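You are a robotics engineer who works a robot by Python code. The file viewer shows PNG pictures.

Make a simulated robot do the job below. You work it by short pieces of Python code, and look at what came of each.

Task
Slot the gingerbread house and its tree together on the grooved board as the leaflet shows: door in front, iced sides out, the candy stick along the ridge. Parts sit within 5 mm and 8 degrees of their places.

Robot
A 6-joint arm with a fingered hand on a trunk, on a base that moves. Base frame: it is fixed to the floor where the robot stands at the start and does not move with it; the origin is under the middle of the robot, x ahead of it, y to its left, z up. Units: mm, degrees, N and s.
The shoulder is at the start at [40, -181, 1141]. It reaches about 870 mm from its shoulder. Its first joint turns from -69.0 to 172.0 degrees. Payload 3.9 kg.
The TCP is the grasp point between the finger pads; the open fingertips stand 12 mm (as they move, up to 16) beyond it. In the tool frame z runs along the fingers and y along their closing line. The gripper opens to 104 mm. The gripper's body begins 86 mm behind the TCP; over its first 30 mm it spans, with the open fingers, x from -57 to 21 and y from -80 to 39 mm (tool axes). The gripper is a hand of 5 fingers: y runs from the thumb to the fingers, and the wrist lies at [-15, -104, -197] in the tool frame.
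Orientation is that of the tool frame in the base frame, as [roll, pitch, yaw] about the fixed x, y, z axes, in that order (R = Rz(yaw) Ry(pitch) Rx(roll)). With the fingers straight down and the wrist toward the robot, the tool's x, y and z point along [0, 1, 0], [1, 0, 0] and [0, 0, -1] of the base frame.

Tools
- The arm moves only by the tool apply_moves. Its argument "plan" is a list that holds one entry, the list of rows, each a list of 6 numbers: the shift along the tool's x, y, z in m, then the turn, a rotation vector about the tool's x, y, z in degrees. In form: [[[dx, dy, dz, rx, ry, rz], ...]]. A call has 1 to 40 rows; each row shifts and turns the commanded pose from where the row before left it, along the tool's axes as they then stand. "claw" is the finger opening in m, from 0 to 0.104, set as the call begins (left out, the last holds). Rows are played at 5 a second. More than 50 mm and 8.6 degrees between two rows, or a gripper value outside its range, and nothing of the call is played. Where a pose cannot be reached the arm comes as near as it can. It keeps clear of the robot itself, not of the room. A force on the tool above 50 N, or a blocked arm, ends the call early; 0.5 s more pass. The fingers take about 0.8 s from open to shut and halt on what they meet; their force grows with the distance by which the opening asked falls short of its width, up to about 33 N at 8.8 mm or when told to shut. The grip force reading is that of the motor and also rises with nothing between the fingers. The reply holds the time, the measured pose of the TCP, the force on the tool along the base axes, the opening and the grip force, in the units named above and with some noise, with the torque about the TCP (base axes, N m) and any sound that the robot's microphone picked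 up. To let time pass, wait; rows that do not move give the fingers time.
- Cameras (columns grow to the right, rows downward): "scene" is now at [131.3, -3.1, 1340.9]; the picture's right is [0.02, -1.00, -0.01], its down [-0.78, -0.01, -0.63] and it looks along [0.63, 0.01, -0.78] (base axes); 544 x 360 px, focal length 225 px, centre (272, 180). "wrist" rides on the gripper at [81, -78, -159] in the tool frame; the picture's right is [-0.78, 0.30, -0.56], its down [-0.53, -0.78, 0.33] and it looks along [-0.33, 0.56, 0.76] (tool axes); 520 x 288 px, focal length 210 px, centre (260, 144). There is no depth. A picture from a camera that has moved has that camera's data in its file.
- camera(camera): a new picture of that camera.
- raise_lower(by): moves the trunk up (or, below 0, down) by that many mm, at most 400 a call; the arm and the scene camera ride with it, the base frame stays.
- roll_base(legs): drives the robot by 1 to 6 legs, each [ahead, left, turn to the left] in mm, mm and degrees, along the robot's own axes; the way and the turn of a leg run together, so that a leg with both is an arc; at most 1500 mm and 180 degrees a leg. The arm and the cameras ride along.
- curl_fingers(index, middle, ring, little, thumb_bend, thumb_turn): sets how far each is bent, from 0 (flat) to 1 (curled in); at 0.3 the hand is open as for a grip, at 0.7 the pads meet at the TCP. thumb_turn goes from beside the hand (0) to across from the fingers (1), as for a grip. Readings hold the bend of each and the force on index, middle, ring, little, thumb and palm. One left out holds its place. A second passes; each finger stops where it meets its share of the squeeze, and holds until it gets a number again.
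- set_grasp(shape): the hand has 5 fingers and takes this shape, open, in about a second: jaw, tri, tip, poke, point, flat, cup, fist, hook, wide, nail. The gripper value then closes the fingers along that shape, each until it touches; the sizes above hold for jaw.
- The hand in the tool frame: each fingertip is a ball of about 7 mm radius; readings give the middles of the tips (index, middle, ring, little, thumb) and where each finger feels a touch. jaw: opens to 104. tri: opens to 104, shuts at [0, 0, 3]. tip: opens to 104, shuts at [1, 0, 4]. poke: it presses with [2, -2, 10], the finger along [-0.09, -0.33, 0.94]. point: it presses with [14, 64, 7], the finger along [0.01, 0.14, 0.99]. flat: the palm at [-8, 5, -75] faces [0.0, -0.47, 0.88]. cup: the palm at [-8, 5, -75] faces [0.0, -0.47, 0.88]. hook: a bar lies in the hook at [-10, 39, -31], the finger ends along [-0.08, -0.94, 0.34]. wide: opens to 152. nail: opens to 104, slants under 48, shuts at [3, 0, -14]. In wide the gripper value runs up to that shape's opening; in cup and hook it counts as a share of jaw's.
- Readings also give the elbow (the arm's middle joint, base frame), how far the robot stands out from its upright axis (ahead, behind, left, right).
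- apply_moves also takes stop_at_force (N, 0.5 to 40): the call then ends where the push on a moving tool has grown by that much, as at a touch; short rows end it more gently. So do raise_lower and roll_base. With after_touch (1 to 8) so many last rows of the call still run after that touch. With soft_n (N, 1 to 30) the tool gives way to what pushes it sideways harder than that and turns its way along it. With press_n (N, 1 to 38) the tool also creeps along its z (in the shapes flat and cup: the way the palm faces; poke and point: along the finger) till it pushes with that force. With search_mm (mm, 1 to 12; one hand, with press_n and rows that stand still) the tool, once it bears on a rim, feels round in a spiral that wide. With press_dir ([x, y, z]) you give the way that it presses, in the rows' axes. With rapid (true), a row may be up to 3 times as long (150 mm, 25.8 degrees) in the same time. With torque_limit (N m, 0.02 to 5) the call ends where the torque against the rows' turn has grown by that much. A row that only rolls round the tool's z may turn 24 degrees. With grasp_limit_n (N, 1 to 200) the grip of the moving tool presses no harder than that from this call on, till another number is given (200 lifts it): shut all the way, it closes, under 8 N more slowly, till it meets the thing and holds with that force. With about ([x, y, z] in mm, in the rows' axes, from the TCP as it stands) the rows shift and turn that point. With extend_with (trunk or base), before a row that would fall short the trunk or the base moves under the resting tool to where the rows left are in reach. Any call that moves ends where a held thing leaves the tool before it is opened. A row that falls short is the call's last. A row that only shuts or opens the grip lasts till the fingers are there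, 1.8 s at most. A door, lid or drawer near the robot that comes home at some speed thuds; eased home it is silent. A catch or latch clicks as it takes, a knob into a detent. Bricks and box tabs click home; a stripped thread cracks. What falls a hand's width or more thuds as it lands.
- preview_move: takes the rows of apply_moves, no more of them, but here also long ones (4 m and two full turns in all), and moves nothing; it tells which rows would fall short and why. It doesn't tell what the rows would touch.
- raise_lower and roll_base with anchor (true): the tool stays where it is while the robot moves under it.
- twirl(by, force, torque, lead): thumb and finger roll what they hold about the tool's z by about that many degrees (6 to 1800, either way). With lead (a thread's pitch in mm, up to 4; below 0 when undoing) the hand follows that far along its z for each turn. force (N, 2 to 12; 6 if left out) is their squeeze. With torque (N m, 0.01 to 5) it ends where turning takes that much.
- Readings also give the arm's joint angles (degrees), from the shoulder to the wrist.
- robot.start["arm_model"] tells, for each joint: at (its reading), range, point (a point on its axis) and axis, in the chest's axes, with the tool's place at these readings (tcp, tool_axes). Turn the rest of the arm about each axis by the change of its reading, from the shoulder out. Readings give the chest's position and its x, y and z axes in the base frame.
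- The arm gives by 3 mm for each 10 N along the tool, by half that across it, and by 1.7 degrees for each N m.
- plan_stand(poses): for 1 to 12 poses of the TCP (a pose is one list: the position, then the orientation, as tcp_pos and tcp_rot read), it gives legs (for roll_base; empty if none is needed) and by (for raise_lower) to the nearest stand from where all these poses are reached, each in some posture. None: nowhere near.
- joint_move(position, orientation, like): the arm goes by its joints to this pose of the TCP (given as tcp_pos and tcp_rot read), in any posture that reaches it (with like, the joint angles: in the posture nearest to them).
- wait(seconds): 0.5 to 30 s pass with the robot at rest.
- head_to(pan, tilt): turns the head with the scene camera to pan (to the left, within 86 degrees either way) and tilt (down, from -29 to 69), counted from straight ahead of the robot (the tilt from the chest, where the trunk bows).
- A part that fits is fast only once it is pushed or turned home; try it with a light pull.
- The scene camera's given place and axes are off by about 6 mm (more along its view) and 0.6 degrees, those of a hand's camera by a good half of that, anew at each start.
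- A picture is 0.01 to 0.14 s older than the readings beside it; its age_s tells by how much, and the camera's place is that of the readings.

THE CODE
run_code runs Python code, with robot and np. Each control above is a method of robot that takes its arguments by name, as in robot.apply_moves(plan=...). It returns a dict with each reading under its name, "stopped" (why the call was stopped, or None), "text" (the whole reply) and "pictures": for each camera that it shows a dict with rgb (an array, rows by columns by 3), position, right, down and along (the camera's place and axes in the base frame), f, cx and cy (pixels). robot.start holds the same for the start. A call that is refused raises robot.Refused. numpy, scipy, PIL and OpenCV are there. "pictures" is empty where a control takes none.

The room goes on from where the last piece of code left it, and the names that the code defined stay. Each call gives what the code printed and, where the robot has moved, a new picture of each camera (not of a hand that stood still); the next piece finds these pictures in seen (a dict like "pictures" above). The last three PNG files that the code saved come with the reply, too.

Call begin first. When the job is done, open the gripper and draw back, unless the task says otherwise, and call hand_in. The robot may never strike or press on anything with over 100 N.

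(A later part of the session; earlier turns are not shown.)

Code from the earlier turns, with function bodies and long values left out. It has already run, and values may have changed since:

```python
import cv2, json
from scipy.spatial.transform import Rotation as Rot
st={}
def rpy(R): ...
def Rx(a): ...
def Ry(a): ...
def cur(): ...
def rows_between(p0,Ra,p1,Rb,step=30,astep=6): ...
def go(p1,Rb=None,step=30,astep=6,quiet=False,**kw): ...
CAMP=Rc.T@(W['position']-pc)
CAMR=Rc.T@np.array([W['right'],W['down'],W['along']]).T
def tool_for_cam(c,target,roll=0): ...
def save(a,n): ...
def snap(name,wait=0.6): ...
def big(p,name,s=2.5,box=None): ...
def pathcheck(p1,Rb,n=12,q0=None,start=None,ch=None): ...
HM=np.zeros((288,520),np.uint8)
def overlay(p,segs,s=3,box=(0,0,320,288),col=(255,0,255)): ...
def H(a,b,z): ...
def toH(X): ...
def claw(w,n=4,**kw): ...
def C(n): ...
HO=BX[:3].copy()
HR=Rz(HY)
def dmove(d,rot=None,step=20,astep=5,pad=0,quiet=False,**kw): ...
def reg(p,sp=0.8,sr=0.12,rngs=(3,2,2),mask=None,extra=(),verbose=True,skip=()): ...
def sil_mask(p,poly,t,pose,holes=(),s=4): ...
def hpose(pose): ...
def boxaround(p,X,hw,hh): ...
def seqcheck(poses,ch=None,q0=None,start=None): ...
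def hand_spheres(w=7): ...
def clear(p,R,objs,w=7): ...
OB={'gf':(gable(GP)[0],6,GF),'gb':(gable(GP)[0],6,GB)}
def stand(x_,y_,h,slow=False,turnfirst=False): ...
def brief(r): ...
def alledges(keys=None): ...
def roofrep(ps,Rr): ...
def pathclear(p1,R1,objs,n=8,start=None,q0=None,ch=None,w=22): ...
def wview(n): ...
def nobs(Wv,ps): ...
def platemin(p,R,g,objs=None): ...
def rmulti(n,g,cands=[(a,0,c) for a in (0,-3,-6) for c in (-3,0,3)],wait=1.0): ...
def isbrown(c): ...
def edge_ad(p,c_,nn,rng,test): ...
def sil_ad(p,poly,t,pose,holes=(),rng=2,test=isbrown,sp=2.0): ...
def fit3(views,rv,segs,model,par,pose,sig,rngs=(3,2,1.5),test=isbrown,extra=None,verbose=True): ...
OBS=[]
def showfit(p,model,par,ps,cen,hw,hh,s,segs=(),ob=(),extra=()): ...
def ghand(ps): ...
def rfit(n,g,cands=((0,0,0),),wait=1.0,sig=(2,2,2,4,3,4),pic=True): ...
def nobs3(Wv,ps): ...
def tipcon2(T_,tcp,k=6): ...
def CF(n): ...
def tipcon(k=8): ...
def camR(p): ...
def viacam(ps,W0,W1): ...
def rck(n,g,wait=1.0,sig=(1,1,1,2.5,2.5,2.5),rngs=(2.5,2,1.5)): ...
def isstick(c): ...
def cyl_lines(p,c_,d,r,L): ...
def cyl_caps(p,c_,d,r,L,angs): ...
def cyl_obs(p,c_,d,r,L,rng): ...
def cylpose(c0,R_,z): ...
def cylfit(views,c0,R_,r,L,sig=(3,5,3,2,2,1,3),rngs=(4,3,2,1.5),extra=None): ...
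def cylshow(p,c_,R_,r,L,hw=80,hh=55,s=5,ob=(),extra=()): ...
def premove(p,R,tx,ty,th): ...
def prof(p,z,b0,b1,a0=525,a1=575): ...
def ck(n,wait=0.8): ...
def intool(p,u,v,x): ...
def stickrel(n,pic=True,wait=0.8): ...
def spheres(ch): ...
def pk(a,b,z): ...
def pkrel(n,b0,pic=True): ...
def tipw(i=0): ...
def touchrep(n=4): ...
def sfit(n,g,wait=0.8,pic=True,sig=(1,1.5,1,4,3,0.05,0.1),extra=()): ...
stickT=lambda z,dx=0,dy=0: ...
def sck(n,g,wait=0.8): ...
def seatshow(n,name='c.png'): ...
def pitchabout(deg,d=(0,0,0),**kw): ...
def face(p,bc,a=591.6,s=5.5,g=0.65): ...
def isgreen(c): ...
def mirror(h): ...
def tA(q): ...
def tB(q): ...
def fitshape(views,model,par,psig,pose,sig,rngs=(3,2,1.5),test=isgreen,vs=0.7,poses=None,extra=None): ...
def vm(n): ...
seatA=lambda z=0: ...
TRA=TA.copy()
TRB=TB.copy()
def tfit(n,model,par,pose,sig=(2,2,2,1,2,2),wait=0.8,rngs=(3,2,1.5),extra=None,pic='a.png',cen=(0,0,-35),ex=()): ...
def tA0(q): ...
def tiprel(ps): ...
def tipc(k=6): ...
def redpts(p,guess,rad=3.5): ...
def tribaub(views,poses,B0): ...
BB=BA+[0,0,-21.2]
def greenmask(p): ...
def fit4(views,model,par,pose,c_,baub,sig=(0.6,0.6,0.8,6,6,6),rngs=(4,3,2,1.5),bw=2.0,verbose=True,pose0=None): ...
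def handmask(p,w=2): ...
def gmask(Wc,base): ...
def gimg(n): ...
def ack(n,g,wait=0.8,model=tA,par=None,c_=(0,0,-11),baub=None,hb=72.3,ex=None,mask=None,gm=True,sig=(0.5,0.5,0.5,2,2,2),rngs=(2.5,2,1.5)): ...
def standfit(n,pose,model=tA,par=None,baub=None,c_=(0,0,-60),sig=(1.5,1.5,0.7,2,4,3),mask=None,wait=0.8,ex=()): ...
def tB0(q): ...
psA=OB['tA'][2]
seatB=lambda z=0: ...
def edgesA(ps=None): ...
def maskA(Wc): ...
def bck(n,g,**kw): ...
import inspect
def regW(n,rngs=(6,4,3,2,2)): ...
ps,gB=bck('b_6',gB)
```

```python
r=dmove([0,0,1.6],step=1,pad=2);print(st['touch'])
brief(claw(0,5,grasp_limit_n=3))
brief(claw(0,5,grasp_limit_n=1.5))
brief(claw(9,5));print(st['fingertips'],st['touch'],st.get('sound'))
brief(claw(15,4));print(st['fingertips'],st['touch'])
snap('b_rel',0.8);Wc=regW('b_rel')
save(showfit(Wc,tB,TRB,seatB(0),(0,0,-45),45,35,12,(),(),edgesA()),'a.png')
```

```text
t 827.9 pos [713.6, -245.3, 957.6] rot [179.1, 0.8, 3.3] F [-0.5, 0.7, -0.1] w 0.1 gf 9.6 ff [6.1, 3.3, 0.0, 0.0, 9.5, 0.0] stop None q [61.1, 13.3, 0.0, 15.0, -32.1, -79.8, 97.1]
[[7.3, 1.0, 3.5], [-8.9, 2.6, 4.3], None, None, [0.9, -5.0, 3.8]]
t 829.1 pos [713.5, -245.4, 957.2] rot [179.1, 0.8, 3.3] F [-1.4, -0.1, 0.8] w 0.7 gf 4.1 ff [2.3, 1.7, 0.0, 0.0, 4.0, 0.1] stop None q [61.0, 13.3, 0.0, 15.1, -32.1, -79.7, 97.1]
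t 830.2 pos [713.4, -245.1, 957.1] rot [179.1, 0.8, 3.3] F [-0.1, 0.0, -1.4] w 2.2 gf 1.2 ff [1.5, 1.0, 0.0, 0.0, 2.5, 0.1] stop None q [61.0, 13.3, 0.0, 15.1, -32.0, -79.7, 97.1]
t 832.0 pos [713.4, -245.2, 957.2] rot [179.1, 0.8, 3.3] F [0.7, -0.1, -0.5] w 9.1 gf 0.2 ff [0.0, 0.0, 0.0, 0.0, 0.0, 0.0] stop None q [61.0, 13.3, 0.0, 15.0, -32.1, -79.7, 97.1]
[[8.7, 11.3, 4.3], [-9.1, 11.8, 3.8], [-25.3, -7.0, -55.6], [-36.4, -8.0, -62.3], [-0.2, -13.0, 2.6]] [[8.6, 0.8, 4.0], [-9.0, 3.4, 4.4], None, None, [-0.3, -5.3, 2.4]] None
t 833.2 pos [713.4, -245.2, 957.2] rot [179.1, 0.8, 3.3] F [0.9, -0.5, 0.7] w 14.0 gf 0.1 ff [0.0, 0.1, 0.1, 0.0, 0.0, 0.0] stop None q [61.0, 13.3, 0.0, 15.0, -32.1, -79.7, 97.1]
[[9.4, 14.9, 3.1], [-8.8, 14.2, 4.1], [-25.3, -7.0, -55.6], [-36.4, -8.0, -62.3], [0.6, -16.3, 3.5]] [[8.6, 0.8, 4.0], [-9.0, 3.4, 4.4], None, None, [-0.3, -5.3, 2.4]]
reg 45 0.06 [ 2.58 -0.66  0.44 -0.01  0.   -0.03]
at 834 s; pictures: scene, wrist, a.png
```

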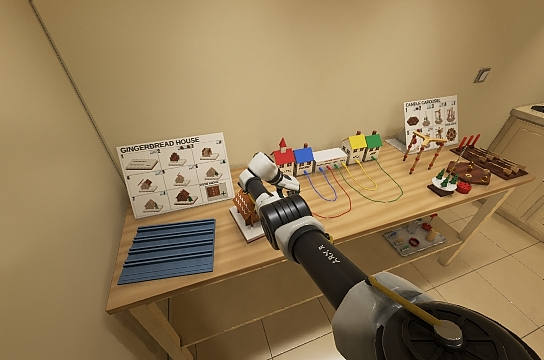

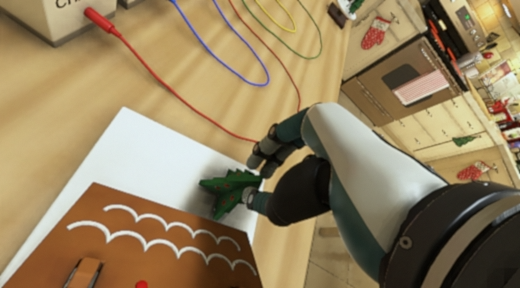

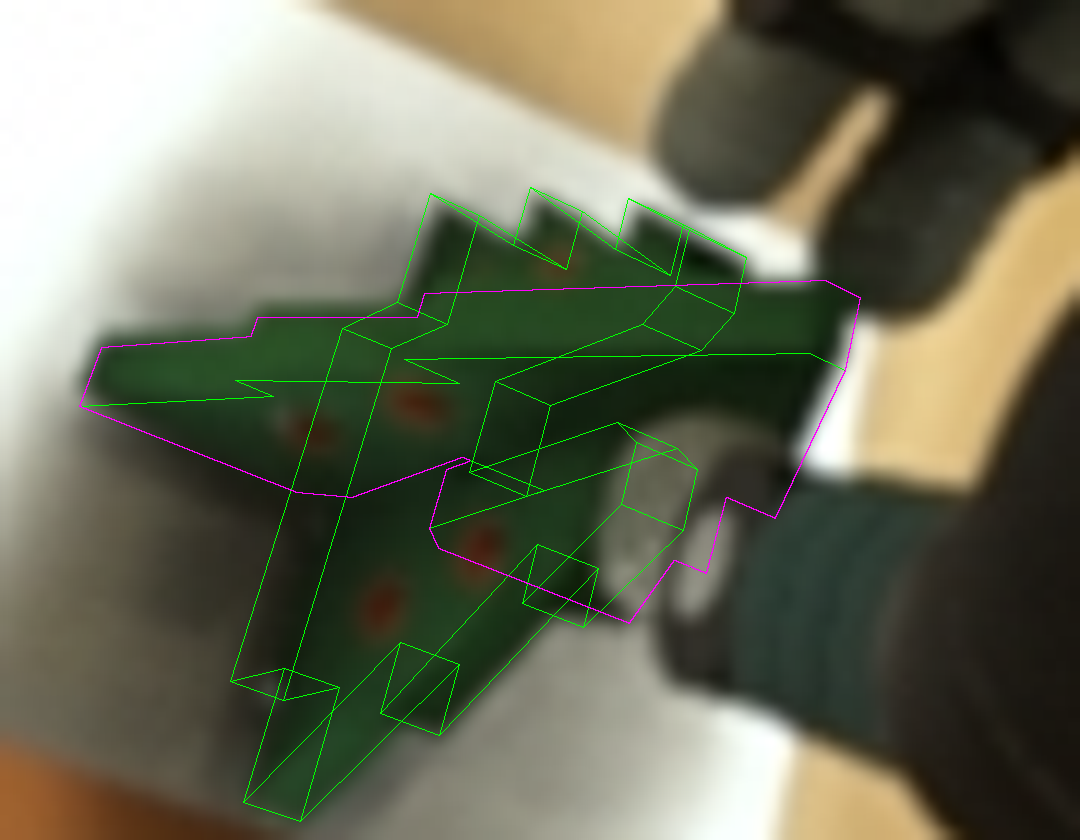

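```python
r=dmove([0,0,14],step=2,stop_at_force=3)
r=dmove([0,0,36],step=6,pad=1)
brief(claw(45,4,grasp_limit_n=200))
snap('b_up',0.8);Wc=regW('b_up')
save(showfit(Wc,tB,TRB,seatB(0),(0,0,-45),45,35,12,(),(),edgesA()),'a.png')
save(showfit(Wc,tB,TRB,(seatB(0)[0]+[0,0,0],seatB(0)[1]),(0,0,-45),45,35,12,(),(),()),'b.png')
```

```text
t 835.9 pos [712.3, -245.6, 971.6] rot [179.1, 0.8, 3.3] F [0.9, 0.0, 0.5] w 14.0 gf 0.1 ff [0.0, 0.1, 0.1, 0.0, 0.0, 0.1] stop None q [58.9, 13.5, 0.0, 22.1, -31.1, -83.9, 94.5]
t 838.1 pos [712.5, -246.2, 1007.0] rot [179.1, 0.8, 3.3] F [-0.5, 0.1, -0.3] w 14.0 gf 0.0 ff [0.0, 0.0, 0.0, 0.1, 0.1, 0.0] stop None q [57.7, 14.1, 0.0, 31.2, -30.4, -90.6, 90.1]
t 839.7 pos [712.7, -246.2, 1006.8] rot [179.1, 0.8, 3.3] F [0.5, 0.0, -0.8] w 44.2 gf 0.0 ff [0.1, 0.0, 0.0, 0.0, 0.1, 0.1] stop None q [57.7, 14.1, 0.0, 31.1, -30.4, -90.5, 90.1]
reg 57 0.06 [ 2.09 -0.69  1.27 -0.02  0.    0.  ]
at 841 s; pictures: scene, wrist, a.png, b.png
```

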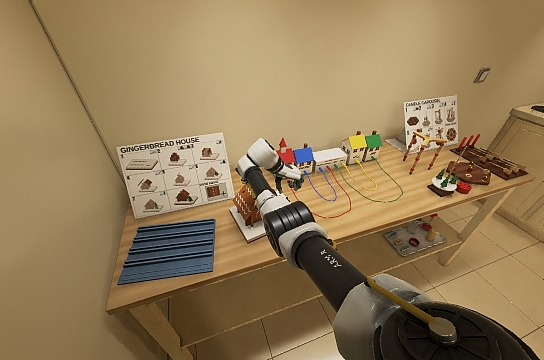

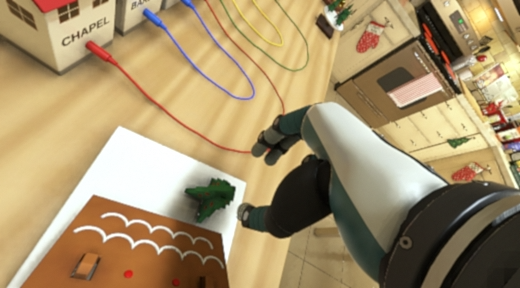

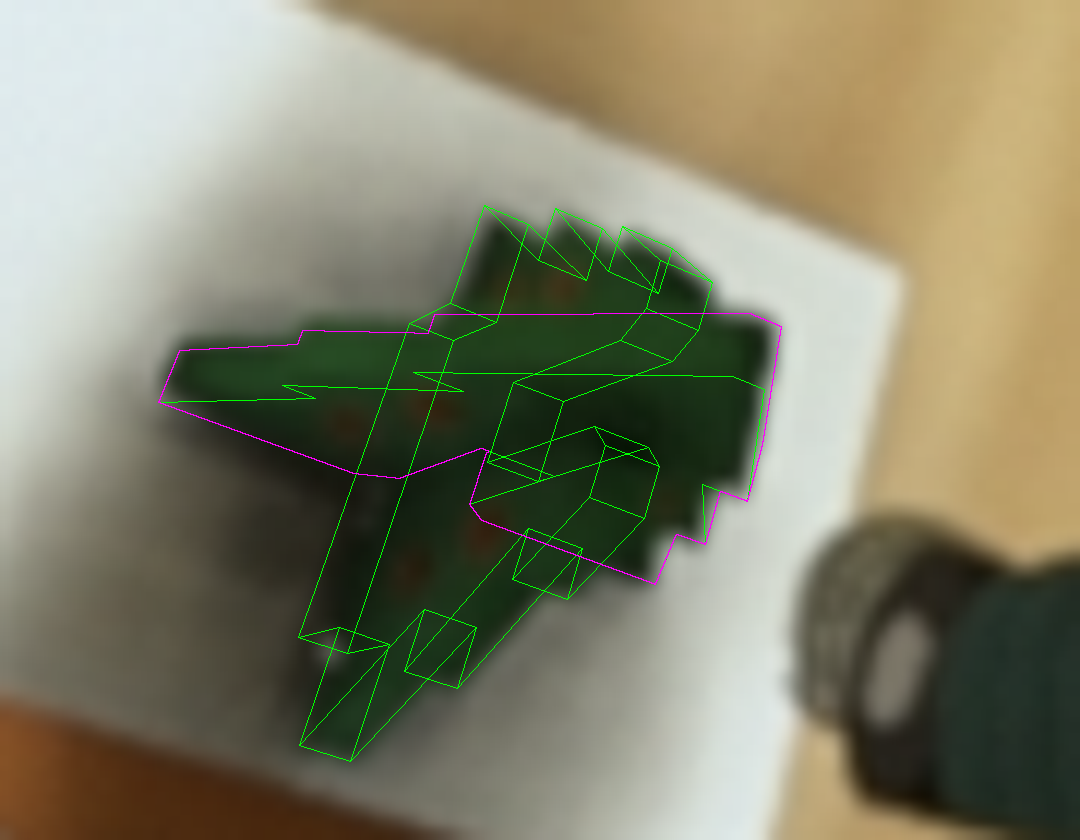

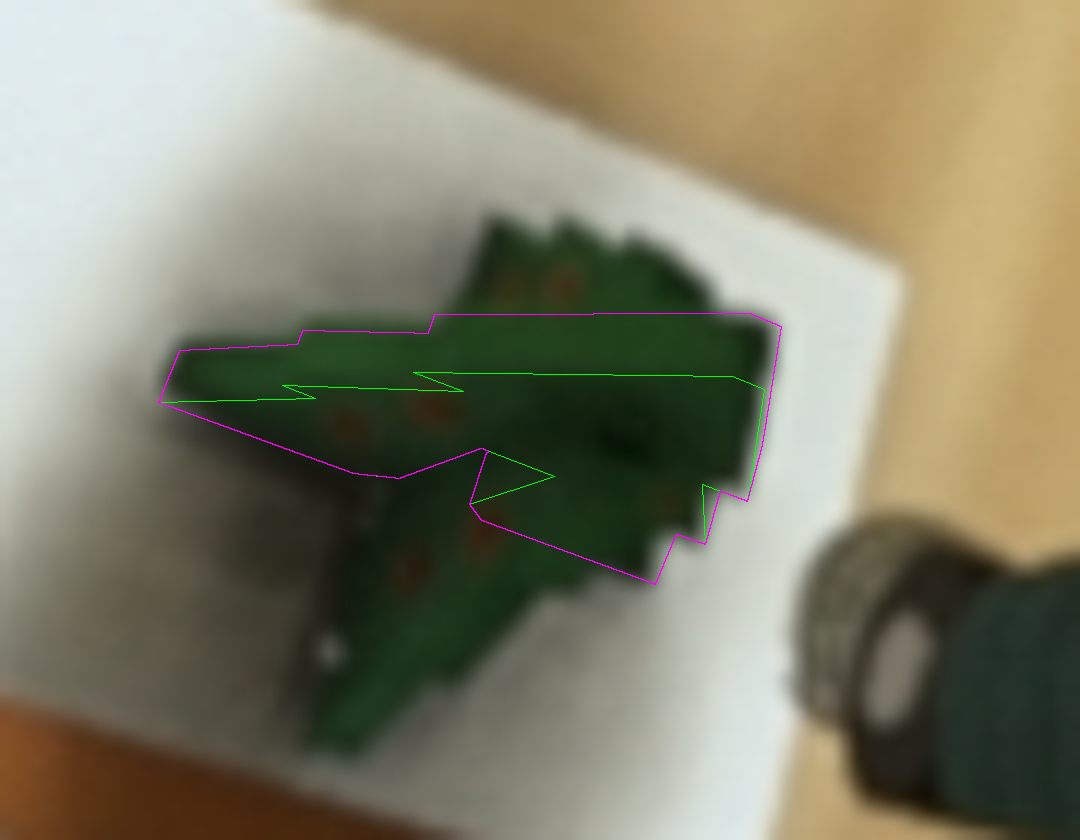

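```python
def fitB(n,pose=None,rngs=(3,2,1.5)):
    Wc=regW(n);Wc['mask']=maskA(Wc)|wview(n)['mask']*0
    p=fit4([Wc],tB,TRB,seatB(0) if pose is None else pose,(0,0,-50),BB[[0,2]],sig=(2,2,3,3,3,5),rngs=rngs)
    print('B',hpose(p),'bottom',toH(p[0]+p[1]@[0,0,-79]));ob=OBS[0]
    save(showfit(Wc,tB,TRB,p,(0,0,-45),45,35,12,(),ob,edgesA()),'a.png');return p
psB=fitB('b_up')
r=dmove([0,0,70],step=12,pad=1)
snap('f1',0.8);psB2=fitB('f1')
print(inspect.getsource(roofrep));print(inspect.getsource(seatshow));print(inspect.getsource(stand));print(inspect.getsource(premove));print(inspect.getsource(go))
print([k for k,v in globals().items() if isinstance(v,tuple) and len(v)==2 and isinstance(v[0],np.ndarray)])
print(list(OB.keys()))
```

```text
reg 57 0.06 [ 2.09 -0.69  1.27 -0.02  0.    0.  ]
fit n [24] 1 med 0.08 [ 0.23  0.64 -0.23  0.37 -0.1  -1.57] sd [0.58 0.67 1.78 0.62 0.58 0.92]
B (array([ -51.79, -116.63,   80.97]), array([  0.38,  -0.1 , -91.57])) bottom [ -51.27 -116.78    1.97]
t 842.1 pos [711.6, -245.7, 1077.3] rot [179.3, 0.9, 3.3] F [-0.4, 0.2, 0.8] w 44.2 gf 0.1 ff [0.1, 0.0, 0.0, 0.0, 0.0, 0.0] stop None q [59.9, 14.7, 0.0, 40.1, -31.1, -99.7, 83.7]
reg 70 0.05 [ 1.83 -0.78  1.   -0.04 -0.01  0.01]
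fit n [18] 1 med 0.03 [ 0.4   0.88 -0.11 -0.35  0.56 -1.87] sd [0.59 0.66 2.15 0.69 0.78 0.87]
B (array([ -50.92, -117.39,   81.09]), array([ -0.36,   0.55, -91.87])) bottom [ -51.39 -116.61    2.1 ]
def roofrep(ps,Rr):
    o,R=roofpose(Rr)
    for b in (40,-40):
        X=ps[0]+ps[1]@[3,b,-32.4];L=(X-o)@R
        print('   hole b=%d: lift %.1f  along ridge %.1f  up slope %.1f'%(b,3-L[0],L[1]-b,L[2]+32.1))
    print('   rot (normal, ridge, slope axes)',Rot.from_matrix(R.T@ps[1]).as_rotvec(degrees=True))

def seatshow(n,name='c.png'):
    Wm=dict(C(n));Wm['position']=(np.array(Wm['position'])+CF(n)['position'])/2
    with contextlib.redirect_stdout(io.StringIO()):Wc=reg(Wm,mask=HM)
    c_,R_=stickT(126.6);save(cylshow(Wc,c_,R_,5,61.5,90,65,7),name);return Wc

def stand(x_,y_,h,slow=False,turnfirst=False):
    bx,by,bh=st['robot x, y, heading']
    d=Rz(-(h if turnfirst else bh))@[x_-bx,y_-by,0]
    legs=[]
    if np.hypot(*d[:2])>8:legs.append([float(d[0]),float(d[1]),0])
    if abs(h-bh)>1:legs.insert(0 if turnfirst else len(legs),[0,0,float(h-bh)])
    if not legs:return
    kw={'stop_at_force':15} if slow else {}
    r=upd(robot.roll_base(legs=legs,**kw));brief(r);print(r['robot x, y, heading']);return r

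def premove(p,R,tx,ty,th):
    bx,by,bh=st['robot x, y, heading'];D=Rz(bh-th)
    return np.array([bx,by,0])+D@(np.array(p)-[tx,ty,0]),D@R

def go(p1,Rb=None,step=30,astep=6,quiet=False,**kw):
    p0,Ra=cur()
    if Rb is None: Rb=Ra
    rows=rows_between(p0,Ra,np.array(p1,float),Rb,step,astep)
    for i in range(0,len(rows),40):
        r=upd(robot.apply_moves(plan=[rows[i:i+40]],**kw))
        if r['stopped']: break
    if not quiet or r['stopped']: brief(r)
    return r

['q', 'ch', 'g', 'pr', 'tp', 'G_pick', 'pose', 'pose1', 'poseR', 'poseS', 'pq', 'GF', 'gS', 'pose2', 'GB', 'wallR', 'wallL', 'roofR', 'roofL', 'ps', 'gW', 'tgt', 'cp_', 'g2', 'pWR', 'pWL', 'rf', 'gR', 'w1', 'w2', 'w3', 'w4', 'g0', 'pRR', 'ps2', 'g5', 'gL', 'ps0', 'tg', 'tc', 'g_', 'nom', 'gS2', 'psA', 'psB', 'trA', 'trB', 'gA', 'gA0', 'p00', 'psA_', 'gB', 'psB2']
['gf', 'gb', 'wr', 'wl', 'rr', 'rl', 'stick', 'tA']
at 843 s; pictures: scene, wrist, a.png
```

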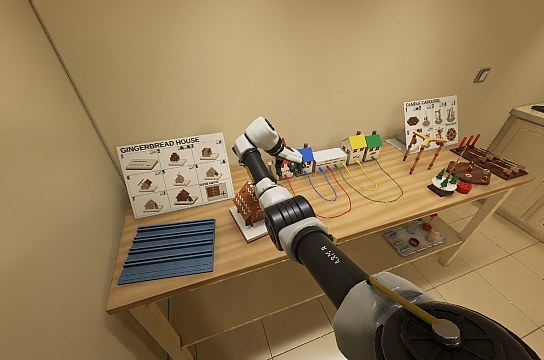

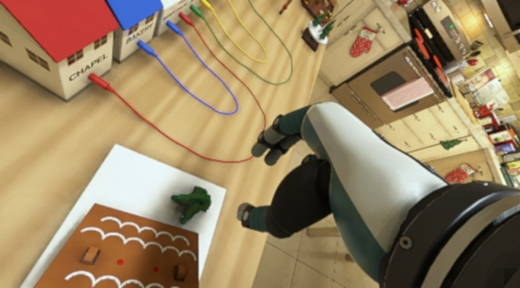

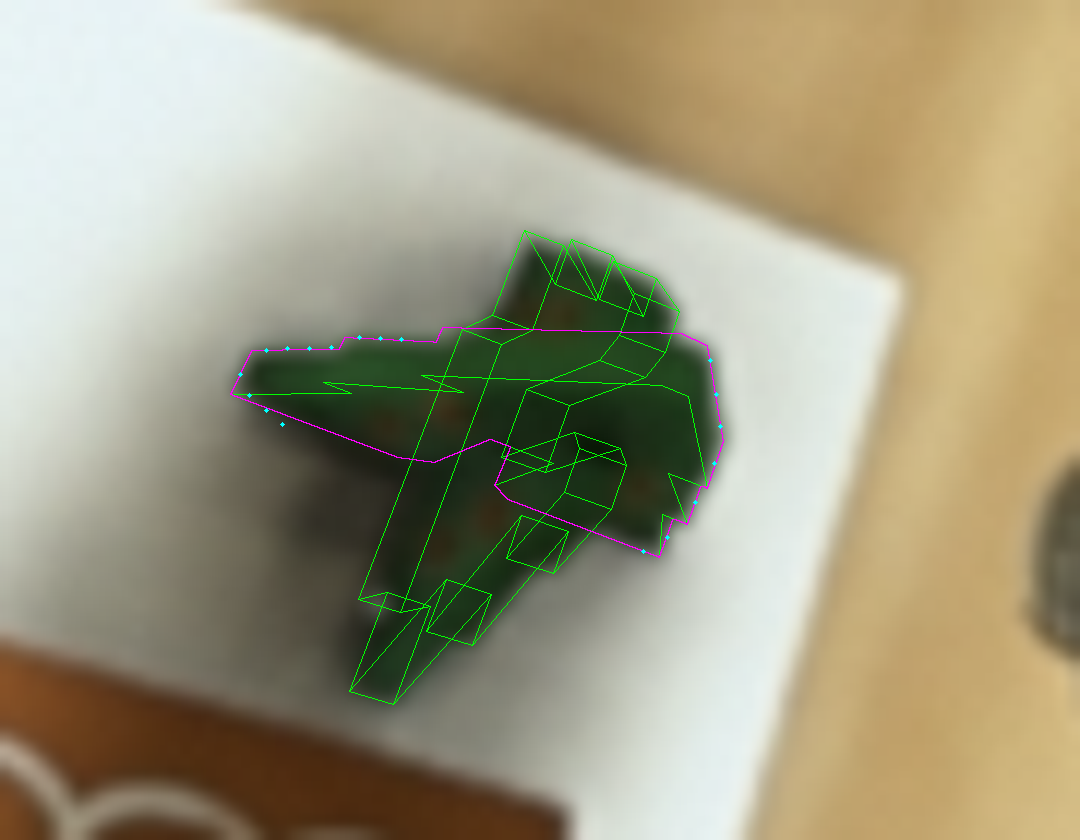

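```python
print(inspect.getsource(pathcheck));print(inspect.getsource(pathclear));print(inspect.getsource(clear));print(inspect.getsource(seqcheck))
print(HO,rpy(HR));print(st['robot x, y, heading'])
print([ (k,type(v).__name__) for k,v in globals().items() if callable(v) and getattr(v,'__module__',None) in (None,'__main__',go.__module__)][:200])
```

```text
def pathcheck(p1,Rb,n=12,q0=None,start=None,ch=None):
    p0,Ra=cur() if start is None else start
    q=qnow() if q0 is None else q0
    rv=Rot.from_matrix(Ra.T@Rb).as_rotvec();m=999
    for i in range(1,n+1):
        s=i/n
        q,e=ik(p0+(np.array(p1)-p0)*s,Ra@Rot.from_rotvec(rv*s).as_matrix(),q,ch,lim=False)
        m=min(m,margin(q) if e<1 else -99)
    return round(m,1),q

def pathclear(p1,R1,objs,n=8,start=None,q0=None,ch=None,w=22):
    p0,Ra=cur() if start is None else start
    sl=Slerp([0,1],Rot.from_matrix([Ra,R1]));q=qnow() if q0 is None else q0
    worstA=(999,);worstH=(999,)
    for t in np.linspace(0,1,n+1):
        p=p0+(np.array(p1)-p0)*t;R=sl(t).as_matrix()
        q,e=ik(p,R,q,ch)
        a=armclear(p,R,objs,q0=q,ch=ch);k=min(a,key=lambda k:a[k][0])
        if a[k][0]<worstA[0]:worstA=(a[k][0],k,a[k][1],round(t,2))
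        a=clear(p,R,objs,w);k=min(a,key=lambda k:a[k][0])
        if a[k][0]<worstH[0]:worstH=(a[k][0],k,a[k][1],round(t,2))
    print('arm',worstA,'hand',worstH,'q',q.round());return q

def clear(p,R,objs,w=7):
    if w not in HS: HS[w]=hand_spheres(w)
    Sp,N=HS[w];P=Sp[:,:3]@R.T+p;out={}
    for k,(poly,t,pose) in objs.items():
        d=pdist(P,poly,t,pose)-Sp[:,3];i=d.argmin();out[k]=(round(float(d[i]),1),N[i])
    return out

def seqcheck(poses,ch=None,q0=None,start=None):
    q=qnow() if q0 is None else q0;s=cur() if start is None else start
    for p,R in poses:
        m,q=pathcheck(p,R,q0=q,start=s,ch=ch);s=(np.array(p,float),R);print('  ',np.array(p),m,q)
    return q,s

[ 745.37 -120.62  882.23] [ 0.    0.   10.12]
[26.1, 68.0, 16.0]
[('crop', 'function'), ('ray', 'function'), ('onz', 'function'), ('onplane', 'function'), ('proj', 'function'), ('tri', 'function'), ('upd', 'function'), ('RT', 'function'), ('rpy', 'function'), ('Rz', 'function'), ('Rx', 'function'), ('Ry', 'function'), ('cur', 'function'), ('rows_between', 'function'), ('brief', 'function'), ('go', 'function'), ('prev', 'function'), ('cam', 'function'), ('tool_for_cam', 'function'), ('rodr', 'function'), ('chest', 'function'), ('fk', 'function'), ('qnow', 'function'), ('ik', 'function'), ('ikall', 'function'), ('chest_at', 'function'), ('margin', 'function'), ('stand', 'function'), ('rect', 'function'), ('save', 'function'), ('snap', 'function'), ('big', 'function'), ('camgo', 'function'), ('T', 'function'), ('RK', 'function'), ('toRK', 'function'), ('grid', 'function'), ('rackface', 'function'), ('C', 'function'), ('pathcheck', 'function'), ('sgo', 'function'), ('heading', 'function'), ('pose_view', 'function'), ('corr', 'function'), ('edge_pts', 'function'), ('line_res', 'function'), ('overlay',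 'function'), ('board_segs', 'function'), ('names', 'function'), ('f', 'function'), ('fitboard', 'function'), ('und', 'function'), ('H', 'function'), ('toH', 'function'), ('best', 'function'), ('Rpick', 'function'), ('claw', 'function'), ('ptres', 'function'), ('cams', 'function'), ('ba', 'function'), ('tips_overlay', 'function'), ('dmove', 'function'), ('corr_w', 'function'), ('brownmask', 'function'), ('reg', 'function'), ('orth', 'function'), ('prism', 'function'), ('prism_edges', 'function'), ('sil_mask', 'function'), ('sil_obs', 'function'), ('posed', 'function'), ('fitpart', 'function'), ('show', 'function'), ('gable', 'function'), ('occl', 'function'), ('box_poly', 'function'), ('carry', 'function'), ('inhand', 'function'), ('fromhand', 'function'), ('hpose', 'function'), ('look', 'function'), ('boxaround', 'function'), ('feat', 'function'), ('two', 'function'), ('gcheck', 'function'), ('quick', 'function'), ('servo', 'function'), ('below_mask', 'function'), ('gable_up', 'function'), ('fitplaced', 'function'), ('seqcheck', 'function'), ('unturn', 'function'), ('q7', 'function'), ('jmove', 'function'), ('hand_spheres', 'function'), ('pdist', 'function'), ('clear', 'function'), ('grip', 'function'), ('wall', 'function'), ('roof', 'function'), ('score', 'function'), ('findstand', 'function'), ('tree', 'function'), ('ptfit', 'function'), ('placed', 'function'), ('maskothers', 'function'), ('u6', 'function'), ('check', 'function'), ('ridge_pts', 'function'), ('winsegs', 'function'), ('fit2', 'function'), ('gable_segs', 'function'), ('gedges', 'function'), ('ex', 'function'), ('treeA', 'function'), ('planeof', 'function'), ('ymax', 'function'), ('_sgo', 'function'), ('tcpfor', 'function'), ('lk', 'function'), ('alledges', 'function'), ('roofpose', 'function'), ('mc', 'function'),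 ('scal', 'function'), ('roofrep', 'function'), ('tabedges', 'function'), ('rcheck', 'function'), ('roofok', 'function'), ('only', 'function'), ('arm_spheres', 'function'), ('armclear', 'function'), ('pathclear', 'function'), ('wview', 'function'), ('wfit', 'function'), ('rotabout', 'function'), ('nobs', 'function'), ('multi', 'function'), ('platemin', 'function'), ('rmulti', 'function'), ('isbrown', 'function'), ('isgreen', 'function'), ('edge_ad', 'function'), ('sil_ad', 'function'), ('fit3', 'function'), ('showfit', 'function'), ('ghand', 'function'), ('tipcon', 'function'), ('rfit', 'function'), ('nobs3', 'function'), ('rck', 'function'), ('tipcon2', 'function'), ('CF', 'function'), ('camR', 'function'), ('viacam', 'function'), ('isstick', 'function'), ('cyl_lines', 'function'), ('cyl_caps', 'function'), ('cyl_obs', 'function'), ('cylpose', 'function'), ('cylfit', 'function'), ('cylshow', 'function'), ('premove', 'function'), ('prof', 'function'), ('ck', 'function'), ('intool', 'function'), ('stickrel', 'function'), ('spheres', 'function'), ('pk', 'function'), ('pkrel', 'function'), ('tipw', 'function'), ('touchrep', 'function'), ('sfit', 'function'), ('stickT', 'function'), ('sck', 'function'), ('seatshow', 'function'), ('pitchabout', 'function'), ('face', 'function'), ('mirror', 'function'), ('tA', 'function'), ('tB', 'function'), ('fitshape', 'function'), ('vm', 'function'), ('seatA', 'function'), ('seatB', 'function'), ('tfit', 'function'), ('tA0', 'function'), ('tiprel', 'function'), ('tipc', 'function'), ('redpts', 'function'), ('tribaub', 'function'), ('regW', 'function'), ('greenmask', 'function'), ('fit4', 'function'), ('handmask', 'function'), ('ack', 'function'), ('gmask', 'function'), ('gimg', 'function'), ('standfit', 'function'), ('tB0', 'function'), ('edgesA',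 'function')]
at 843 s; pictures: none, as the robot has not moved
```

```python
OB['tB']=(tB(TRB)[0],6,psB)
for k,v in OB.items():print(k,hpose(v[2]))
```

```text
gf (array([-39.96,  -0.04, 120.73]), array([ 0.07,  0.32, -0.35]))
gb (array([ 40.1 ,   0.38, 120.65]), array([  -0.29,   -0.11, -179.89]))
wr (array([  0.65, -43.27,  69.55]), array([-0.3 , -0.33, 91.09]))
wl (array([-1.24, 42.6 , 68.87]), array([  0.62,  -0.28, -89.97]))
rr (array([ -0.78,  -3.54, 123.21]), array([-0.31, 45.61, 89.84]))
rl (array([ -0.3 ,   3.68, 122.96]), array([  0.,  45., -90.]))
stick (array([  0. ,   0. , 126.6]), array([  0.,   0., -90.]))
tA (array([ -52.07, -116.74,   59.93]), array([-0.14, -0.32,  0.15]))
tB (array([ -51.79, -116.63,   80.97]), array([  0.38,  -0.1 , -91.57]))
at 843 s; pictures: none, as the robot has not moved
```

```python
p0,Ra=cur()
pw=p0+np.array([-110,-20,10.])
m,qw=pathcheck(pw,Ra);print(m,qw)
res=[]
Sp,N=hand_spheres(45)
for c in [(-200,-120,170),(-220,-60,170),(-200,-150,200),(-240,-100,140),(-200,-60,220),(-220,0,170)]:
  for tg_ in [(-20,-60,50),(-20,-130,50),(-20,-190,50),(-20,-130,0),(-20,-60,0)]:
    for roll in range(-90,91,15):
        p,R=tool_for_cam(H(*c),H(*tg_),roll)
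        m,q_=pathcheck(p,R,n=8,q0=qw,start=(pw,Ra))
        if m<6:continue
        cl=clear(p,R,OB,45);mn=min(v[0] for v in cl.values());zmin=((Sp[:,:3]@R.T+p)[:,2]-Sp[:,3]).min()
        # projected positions
        Rc=R@CAMR;P=np.array([H(-52,-116,0),H(-52,-116,81),H(-40,0,130),H(-40,60,0),H(-40,-60,0)])
        L=(P-(p+R@CAMP))@Rc;u=L[:,:2]/L[:,2:]*210+[260,144]
        ok=all(10<a<510 and 10<b<278 and not HM[int(b),int(a)] for a,b in u)
        if ok and mn>40 and zmin>915:res.append((m,c,tg_,roll,mn,round(zmin),p.round(),q_.round(),u.round().tolist()))
res.sort(key=lambda t:-t[0])
for x in res[:14]:print(x)
print(len(res))
```

```text
-4.6 [  37.16   20.96   82.62  -24.69 -119.58   76.31]
0
at 843 s; pictures: none, as the robot has not moved
```

```python
Rw=Ry(-25)@Ra
pw=p0+np.array([-90,-30,10.])
m,qw=pathcheck(pw,Rw);print(m,qw);pathclear(pw,Rw,OB,w=45)
res=[]
for c in [(-200,-120,170),(-220,-60,170),(-200,-150,200),(-240,-100,140),(-200,-60,220),(-220,0,170),(-180,-100,240)]:
  for tg_ in [(-20,-60,50),(-20,-130,50),(-20,-190,50),(-20,-130,0),(-20,-60,0)]:
    for roll in range(-90,91,15):
        p,R=tool_for_cam(H(*c),H(*tg_),roll)
        cl=clear(p,R,OB,45);mn=min(v[0] for v in cl.values());zmin=((Sp[:,:3]@R.T+p)[:,2]-Sp[:,3]).min()
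        Rc=R@CAMR;P=np.array([H(-52,-116,0),H(-52,-116,81),H(-40,0,130),H(-40,60,0),H(-40,-60,0)])
        L=(P-(p+R@CAMP))@Rc;u=L[:,:2]/L[:,2:]*210+[260,144]
        ok=all(10<a<510 and 10<b<278 and not HM[int(b),int(a)] for a,b in u)
        if not(ok and mn>40 and zmin>915):continue
        m,q_=pathcheck(p,R,n=8,q0=qw,start=(pw,Rw))
        res.append((m,c,tg_,roll,mn,round(zmin),p.round(),q_.round(),u.round().tolist()))
res.sort(key=lambda t:-t[0])
for x in res[:14]:print(x)
print(len(res))
```

```text
9.3 [  23.62   25.35   98.58  -18.97 -105.13   95.81]
arm (216, 'stick', 'fore', np.float64(0.0)) hand (93.0, 'gf', 'thumb', np.float64(0.0)) q [  24.   25.   99.  -19. -105.   96.]
0
at 843 s; pictures: none, as the robot has not moved
```

```python
res=[];cnt=[0,0]
P=np.array([H(-52,-116,0),H(-52,-116,81),H(-52,-140,0),H(-40,0,130),H(-40,60,0),H(-40,-60,0)])
for c in [(-260,-60,170),(-260,0,170),(-300,-60,170),(-300,-120,150),(-240,40,200),(-260,-60,240),(-320,0,140),(-220,-100,170)]:
  for pan in (10,20,30,40):
   for tl in (-10,0,10):
    for roll in range(-90,91,15):
        _,R=tool_for_cam(H(*c),H(-30,-50,55),roll)
        Rc=R@CAMR@Ry(pan)@Rx(tl);R=Rc@CAMR.T;R=Rot.from_matrix(R).as_matrix();p=H(*c)-R@CAMP
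        L=(P-(p+R@CAMP))@Rc;u=L[:,:2]/L[:,2:]*210+[260,144]
        ok=all(10<a<510 and 10<b<278 and not HM[int(b),int(a)] for a,b in u)
        if not ok:continue
        cnt[0]+=1
        cl=clear(p,R,OB,45);mn=min(v[0] for v in cl.values());zmin=((Sp[:,:3]@R.T+p)[:,2]-Sp[:,3]).min()
        if not(mn>45 and zmin>920):continue
        cnt[1]+=1
        m,q_=pathcheck(p,R,n=6,q0=qw,start=(pw,Rw))
        res.append((m,c,pan,tl,roll,mn,round(zmin),p,R,q_.round()))
res.sort(key=lambda t:-t[0])
for x in res[:25]:print(x[:7],x[7].round(),x[9])
print(cnt)
```

```text
(np.float64(29.8), (-220, -100, 170), 30, 0, -90, 52.4, 1027) [ 734. -210. 1049.] [ 16.  47.  84.  88. -38. -97.]
(np.float64(28.9), (-220, -100, 170), 30, 0, -75, 55.2, 1016) [ 738. -233. 1038.] [ 16.  48.  80.  93. -33. -88.]
(np.float64(27.2), (-300, -60, 170), 20, 10, -75, 51.6, 1015) [ 652. -209. 1037.] [ -5.  51.  82. -49.  23.  56.]
(np.float64(27.0), (-300, -120, 150), 10, -10, -90, 48.8, 988) [ 662. -278. 1002.] [ -7.  59.  96.  73. -22. -69.]
(np.float64(26.9), (-260, -60, 170), 30, 0, -90, 63.8, 1027) [ 693. -218. 1061.] [ -0.  48. 101.  50. -19. -57.]
(np.float64(26.6), (-260, -60, 240), 30, 10, -90, 69.9, 1075) [ 687. -185. 1090.] [  9.  52. 103.  68. -42. -63.]
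(np.float64(26.1), (-260, -60, 170), 20, 0, -75, 48.6, 997) [ 690. -234. 1018.] [  2.  47.  96.  55. -25. -47.]
(np.float64(26.1), (-260, -60, 170), 30, 0, -75, 72.5, 1027) [ 693. -242. 1050.] [ -2.  48.  97.  45. -13. -38.]
(np.float64(26.0), (-300, -60, 170), 20, 0, -90, 60.5, 1023) [ 654. -227. 1040.] [ -9.  53. 106.  41. -19. -41.]
(np.float64(25.9), (-320, 0, 140), 30, 10, -90, 72.5, 995) [ 619. -177. 1066.] [ -16.   60.   98. -115.   -9.  114.]
(np.float64(25.8), (-320, 0, 140), 20, 10, -90, 49.2, 997) [ 624. -177. 1033.] [-13.  40. 110.  15. -16. -31.]
(np.float64(25.7), (-260, -60, 170), 20, 0, -60, 45.2, 980) [ 686. -247. 1005.] [  0.  48.  93.  57. -19. -34.]
(np.float64(25.7), (-260, -60, 240), 30, 10, -75, 82.9, 1067) [ 690. -210. 1087.] [  5.  55. 102.  66. -31. -48.]
(np.float64(25.6), (-300, -60, 170), 20, 0, -75, 70.9, 1008) [ 653. -242. 1029.] [-11.  54. 102.  40. -12. -26.]
(np.float64(25.5), (-320, 0, 140), 20, 10, -75, 56.3, 997) [ 623. -194. 1030.] [ -15.   61.   94. -128.   -6.  146.]
(np.float64(25.4), (-260, -60, 170), 30, 0, -60, 64.2, 1008) [ 689. -262. 1034.] [ -1.  46.  78. -38.   9.  55.]
(np.float64(25.4), (-260, -60, 240), 20, 10, -75, 50.8, 1037) [ 680. -204. 1056.] [ 10.  52.  98.  69. -44. -51.]
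(np.float64(25.3), (-320, 0, 140), 30, 10, -75, 82.2, 995) [ 618. -202. 1063.] [ -19.   60.   95. -113.  -19.  127.]
(np.float64(25.2), (-300, -60, 170), 20, 0, -60, 72.5, 990) [ 649. -255. 1016.] [-10.  51.  83. -35.  10.  60.]
(np.float64(25.0), (-260, -60, 240), 30, 0, -90, 85.4, 1076) [ 691. -219. 1091.] [  7.  52. 104.  52. -39. -49.]
(np.float64(24.7), (-300, -60, 170), 20, 0, -45, 64.0, 972) [ 644. -263. 1000.] [-11.  48.  85. -15.   7.  52.]
(np.float64(24.7), (-260, -60, 240), 20, 10, -60, 64.6, 1028) [ 680. -219. 1050.] [  5.  54.  98.  70. -34. -37.]
(np.float64(24.7), (-260, -60, 240), 30, 10, -60, 97.2, 1056) [ 689. -233. 1080.] [  1.  56. 100.  58. -22. -28.]
(np.float64(24.7), (-320, 0, 140), 30, 10, -60, 95.4, 996) [ 615. -224. 1053.] [ -20.   58.   92. -111.  -26.  138.]
(np.float64(24.5), (-260, -60, 170), 20, -10, -75, 45.1, 992) [ 685. -267. 1012.] [  1.  45.  95.  33. -26. -26.]
[351, 153]
at 843 s; pictures: none, as the robot has not moved
```

```python
r=go(pw,Rw,step=15,astep=4)
ok=[x for x in res if x[0]>12 and x[9][4]<-22 and x[5]>55]
ok.sort(key=lambda x:Rot.from_matrix(Rw.T@x[8]).magnitude())
for x in ok[:12]:print(x[:7],x[7].round(),x[9],round(np.degrees(Rot.from_matrix(Rw.T@x[8]).magnitude())))
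```

```text
t 845.2 pos [623.5, -275.4, 1088.1] rot [177.7, -24.0, 3.7] F [-0.6, -0.5, -0.7] w 44.2 gf 0.1 ff [0.0, 0.0, 0.0, 0.0, 0.1, 0.1] stop None q [24.2, 25.0, 0.0, 98.5, -19.4, -105.3, 95.3]
(np.float64(16.9), (-240, 40, 200), 30, 0, 15, 82.9, 925) [ 590. -227.  944.] [ -8.  19.  97. -43. -52. 111.] 35
(np.float64(17.5), (-240, 40, 200), 20, 0, 30, 62.4, 921) [ 609. -186.  934.] [ -6.  15.  92. -43. -43. 126.] 36
(np.float64(15.6), (-260, -60, 240), 30, 0, 45, 90.2, 929) [ 580. -249.  947.] [-18.  41. 105.  -1. -46. 117.] 38
(np.float64(16.2), (-240, 40, 200), 30, -10, 0, 90.3, 921) [ 577. -232.  940.] [ -9.  21. 102. -31. -57.  92.] 39
(np.float64(15.3), (-260, -60, 240), 30, -10, 30, 97.9, 926) [ 567. -254.  943.] [-20.  49. 107.  10. -46. 105.] 43
(np.float64(15.2), (-260, -60, 240), 20, 10, 75, 72.9, 929) [ 604. -217.  959.] [-11.  28. 103. -13. -47. 141.] 44
(np.float64(16.9), (-260, -60, 240), 30, 0, 30, 84.4, 946) [ 593. -269.  958.] [-18.  46. 102.  -3. -39. 109.] 45
(np.float64(15.3), (-260, -60, 240), 20, 0, 60, 78.8, 928) [ 593. -206.  954.] [-15.  35. 105.   0. -42. 126.] 45
(np.float64(16.6), (-260, -60, 240), 20, 0, 45, 70.8, 936) [ 599. -223.  956.] [-16.  39. 102.   1. -35. 115.] 47
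(np.float64(13.9), (-260, -60, 240), 20, 0, 75, 82.0, 924) [ 590. -187.  955.] [-13.  30. 108.   0. -49. 136.] 47
(np.float64(15.1), (-260, -60, 240), 20, -10, 45, 90.7, 921) [ 574. -203.  945.] [-18.  42. 107.  15. -40. 110.] 48
(np.float64(13.8), (-260, -60, 240), 20, -10, 60, 94.0, 920) [ 572. -180.  948.] [-17.  37. 110.  14. -45. 122.] 48
at 845 s; pictures: scene, wrist
```

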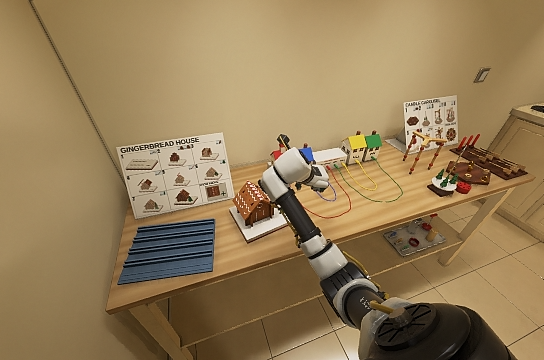

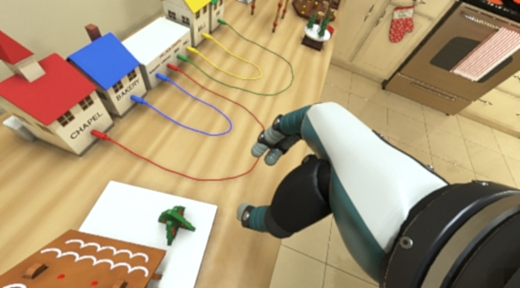

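```python
x=ok[0];p1=x[7]+[0,0,12];R1=x[8]
q_=pathclear(p1,R1,OB,w=45)
p0,Ra=cur();print(robot.preview_move(plan=[rows_between(p0,Ra,p1,R1,20,5)])['text'][:300])
r=go(p1,R1,step=14,astep=4)
snap('f2',1.0);Wc=regW('f2')
def hedges():
    E=alledges([k for k in OB if k!='stick'])
    return E
bx=boxaround(Wc,H(-20,-50,55),110,85)
```

```text
arm (227, 'stick', 'drum', np.float64(0.5)) hand (87.3, 'tB', 'index', np.float64(1.0)) q [ -7.  19.  98. -41. -54. 109.]
every row is in reach
fingertips at the last pose, as now bent (base frame): [[611.0, -247.0, 967.0], [600.0, -257.0, 956.0], [535.0, -237.0, 979.0], [523.0, -242.0, 977.0], [579.0, -201.0, 941.0]]
t 848.6 pos [590.0, -228.9, 955.8] rot [155.5, -34.8, 41.7] F [-0.1, -0.4, -0.4] w 44.2 gf 0.0 ff [0.0, 0.0, 0.0, 0.1, 0.1, 0.1] stop None q [-7.7, 19.1, 0.0, 98.8, -41.7, -53.7, 109.3]
reg 50 0.06 [ 0.45  0.3   0.12 -0.01  0.03  0.06]
at 850 s; pictures: scene, wrist
```

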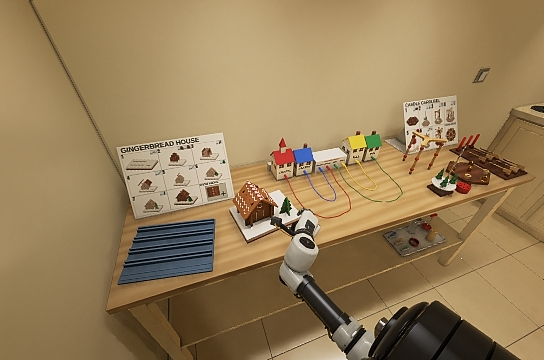

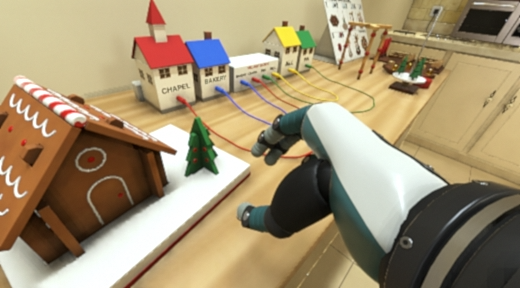

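```python
box=(0,60,260,288)
big(Wc,'b.png',4.5,box)
c_,R_=stickT(126.6)
E=alledges([k for k in OB if k not in('stick',)])
save(overlay(Wc,E,4.5,box,(0,255,255)),'c.png')
Wb=dict(Wc);Wb['mask']=HM.copy()
Wb['mask']=HM|cv2.dilate(sil_mask(Wc,tA(TRA)[0],6,psA,s=1),np.ones((3,3),np.uint8))
p=fit4([Wb],tB,TRB,psB,(0,0,-50),BB[[0,2]],sig=(1,1,4,2,2,3),rngs=(3,2,1.5));print(hpose(p),'bottom',toH(p[0]+p[1]@[0,0,-79]))
save(showfit(Wb,tB,TRB,p,(0,0,-40),35,40,13,(),OBS[0],edgesA()),'a.png')
```

```text
fit n [25] 1 med 0.16 [ 0.58 -0.43  0.76  1.48 -2.24 -4.98] sd [0.63 0.8  0.78 1.21 0.8  1.47]
(array([ -53.38, -115.16,   81.66]), array([  1.95,  -2.24, -96.59])) bottom [ -51.05 -118.53    2.76]
at 850 s; pictures: b.png, c.png, a.png
```

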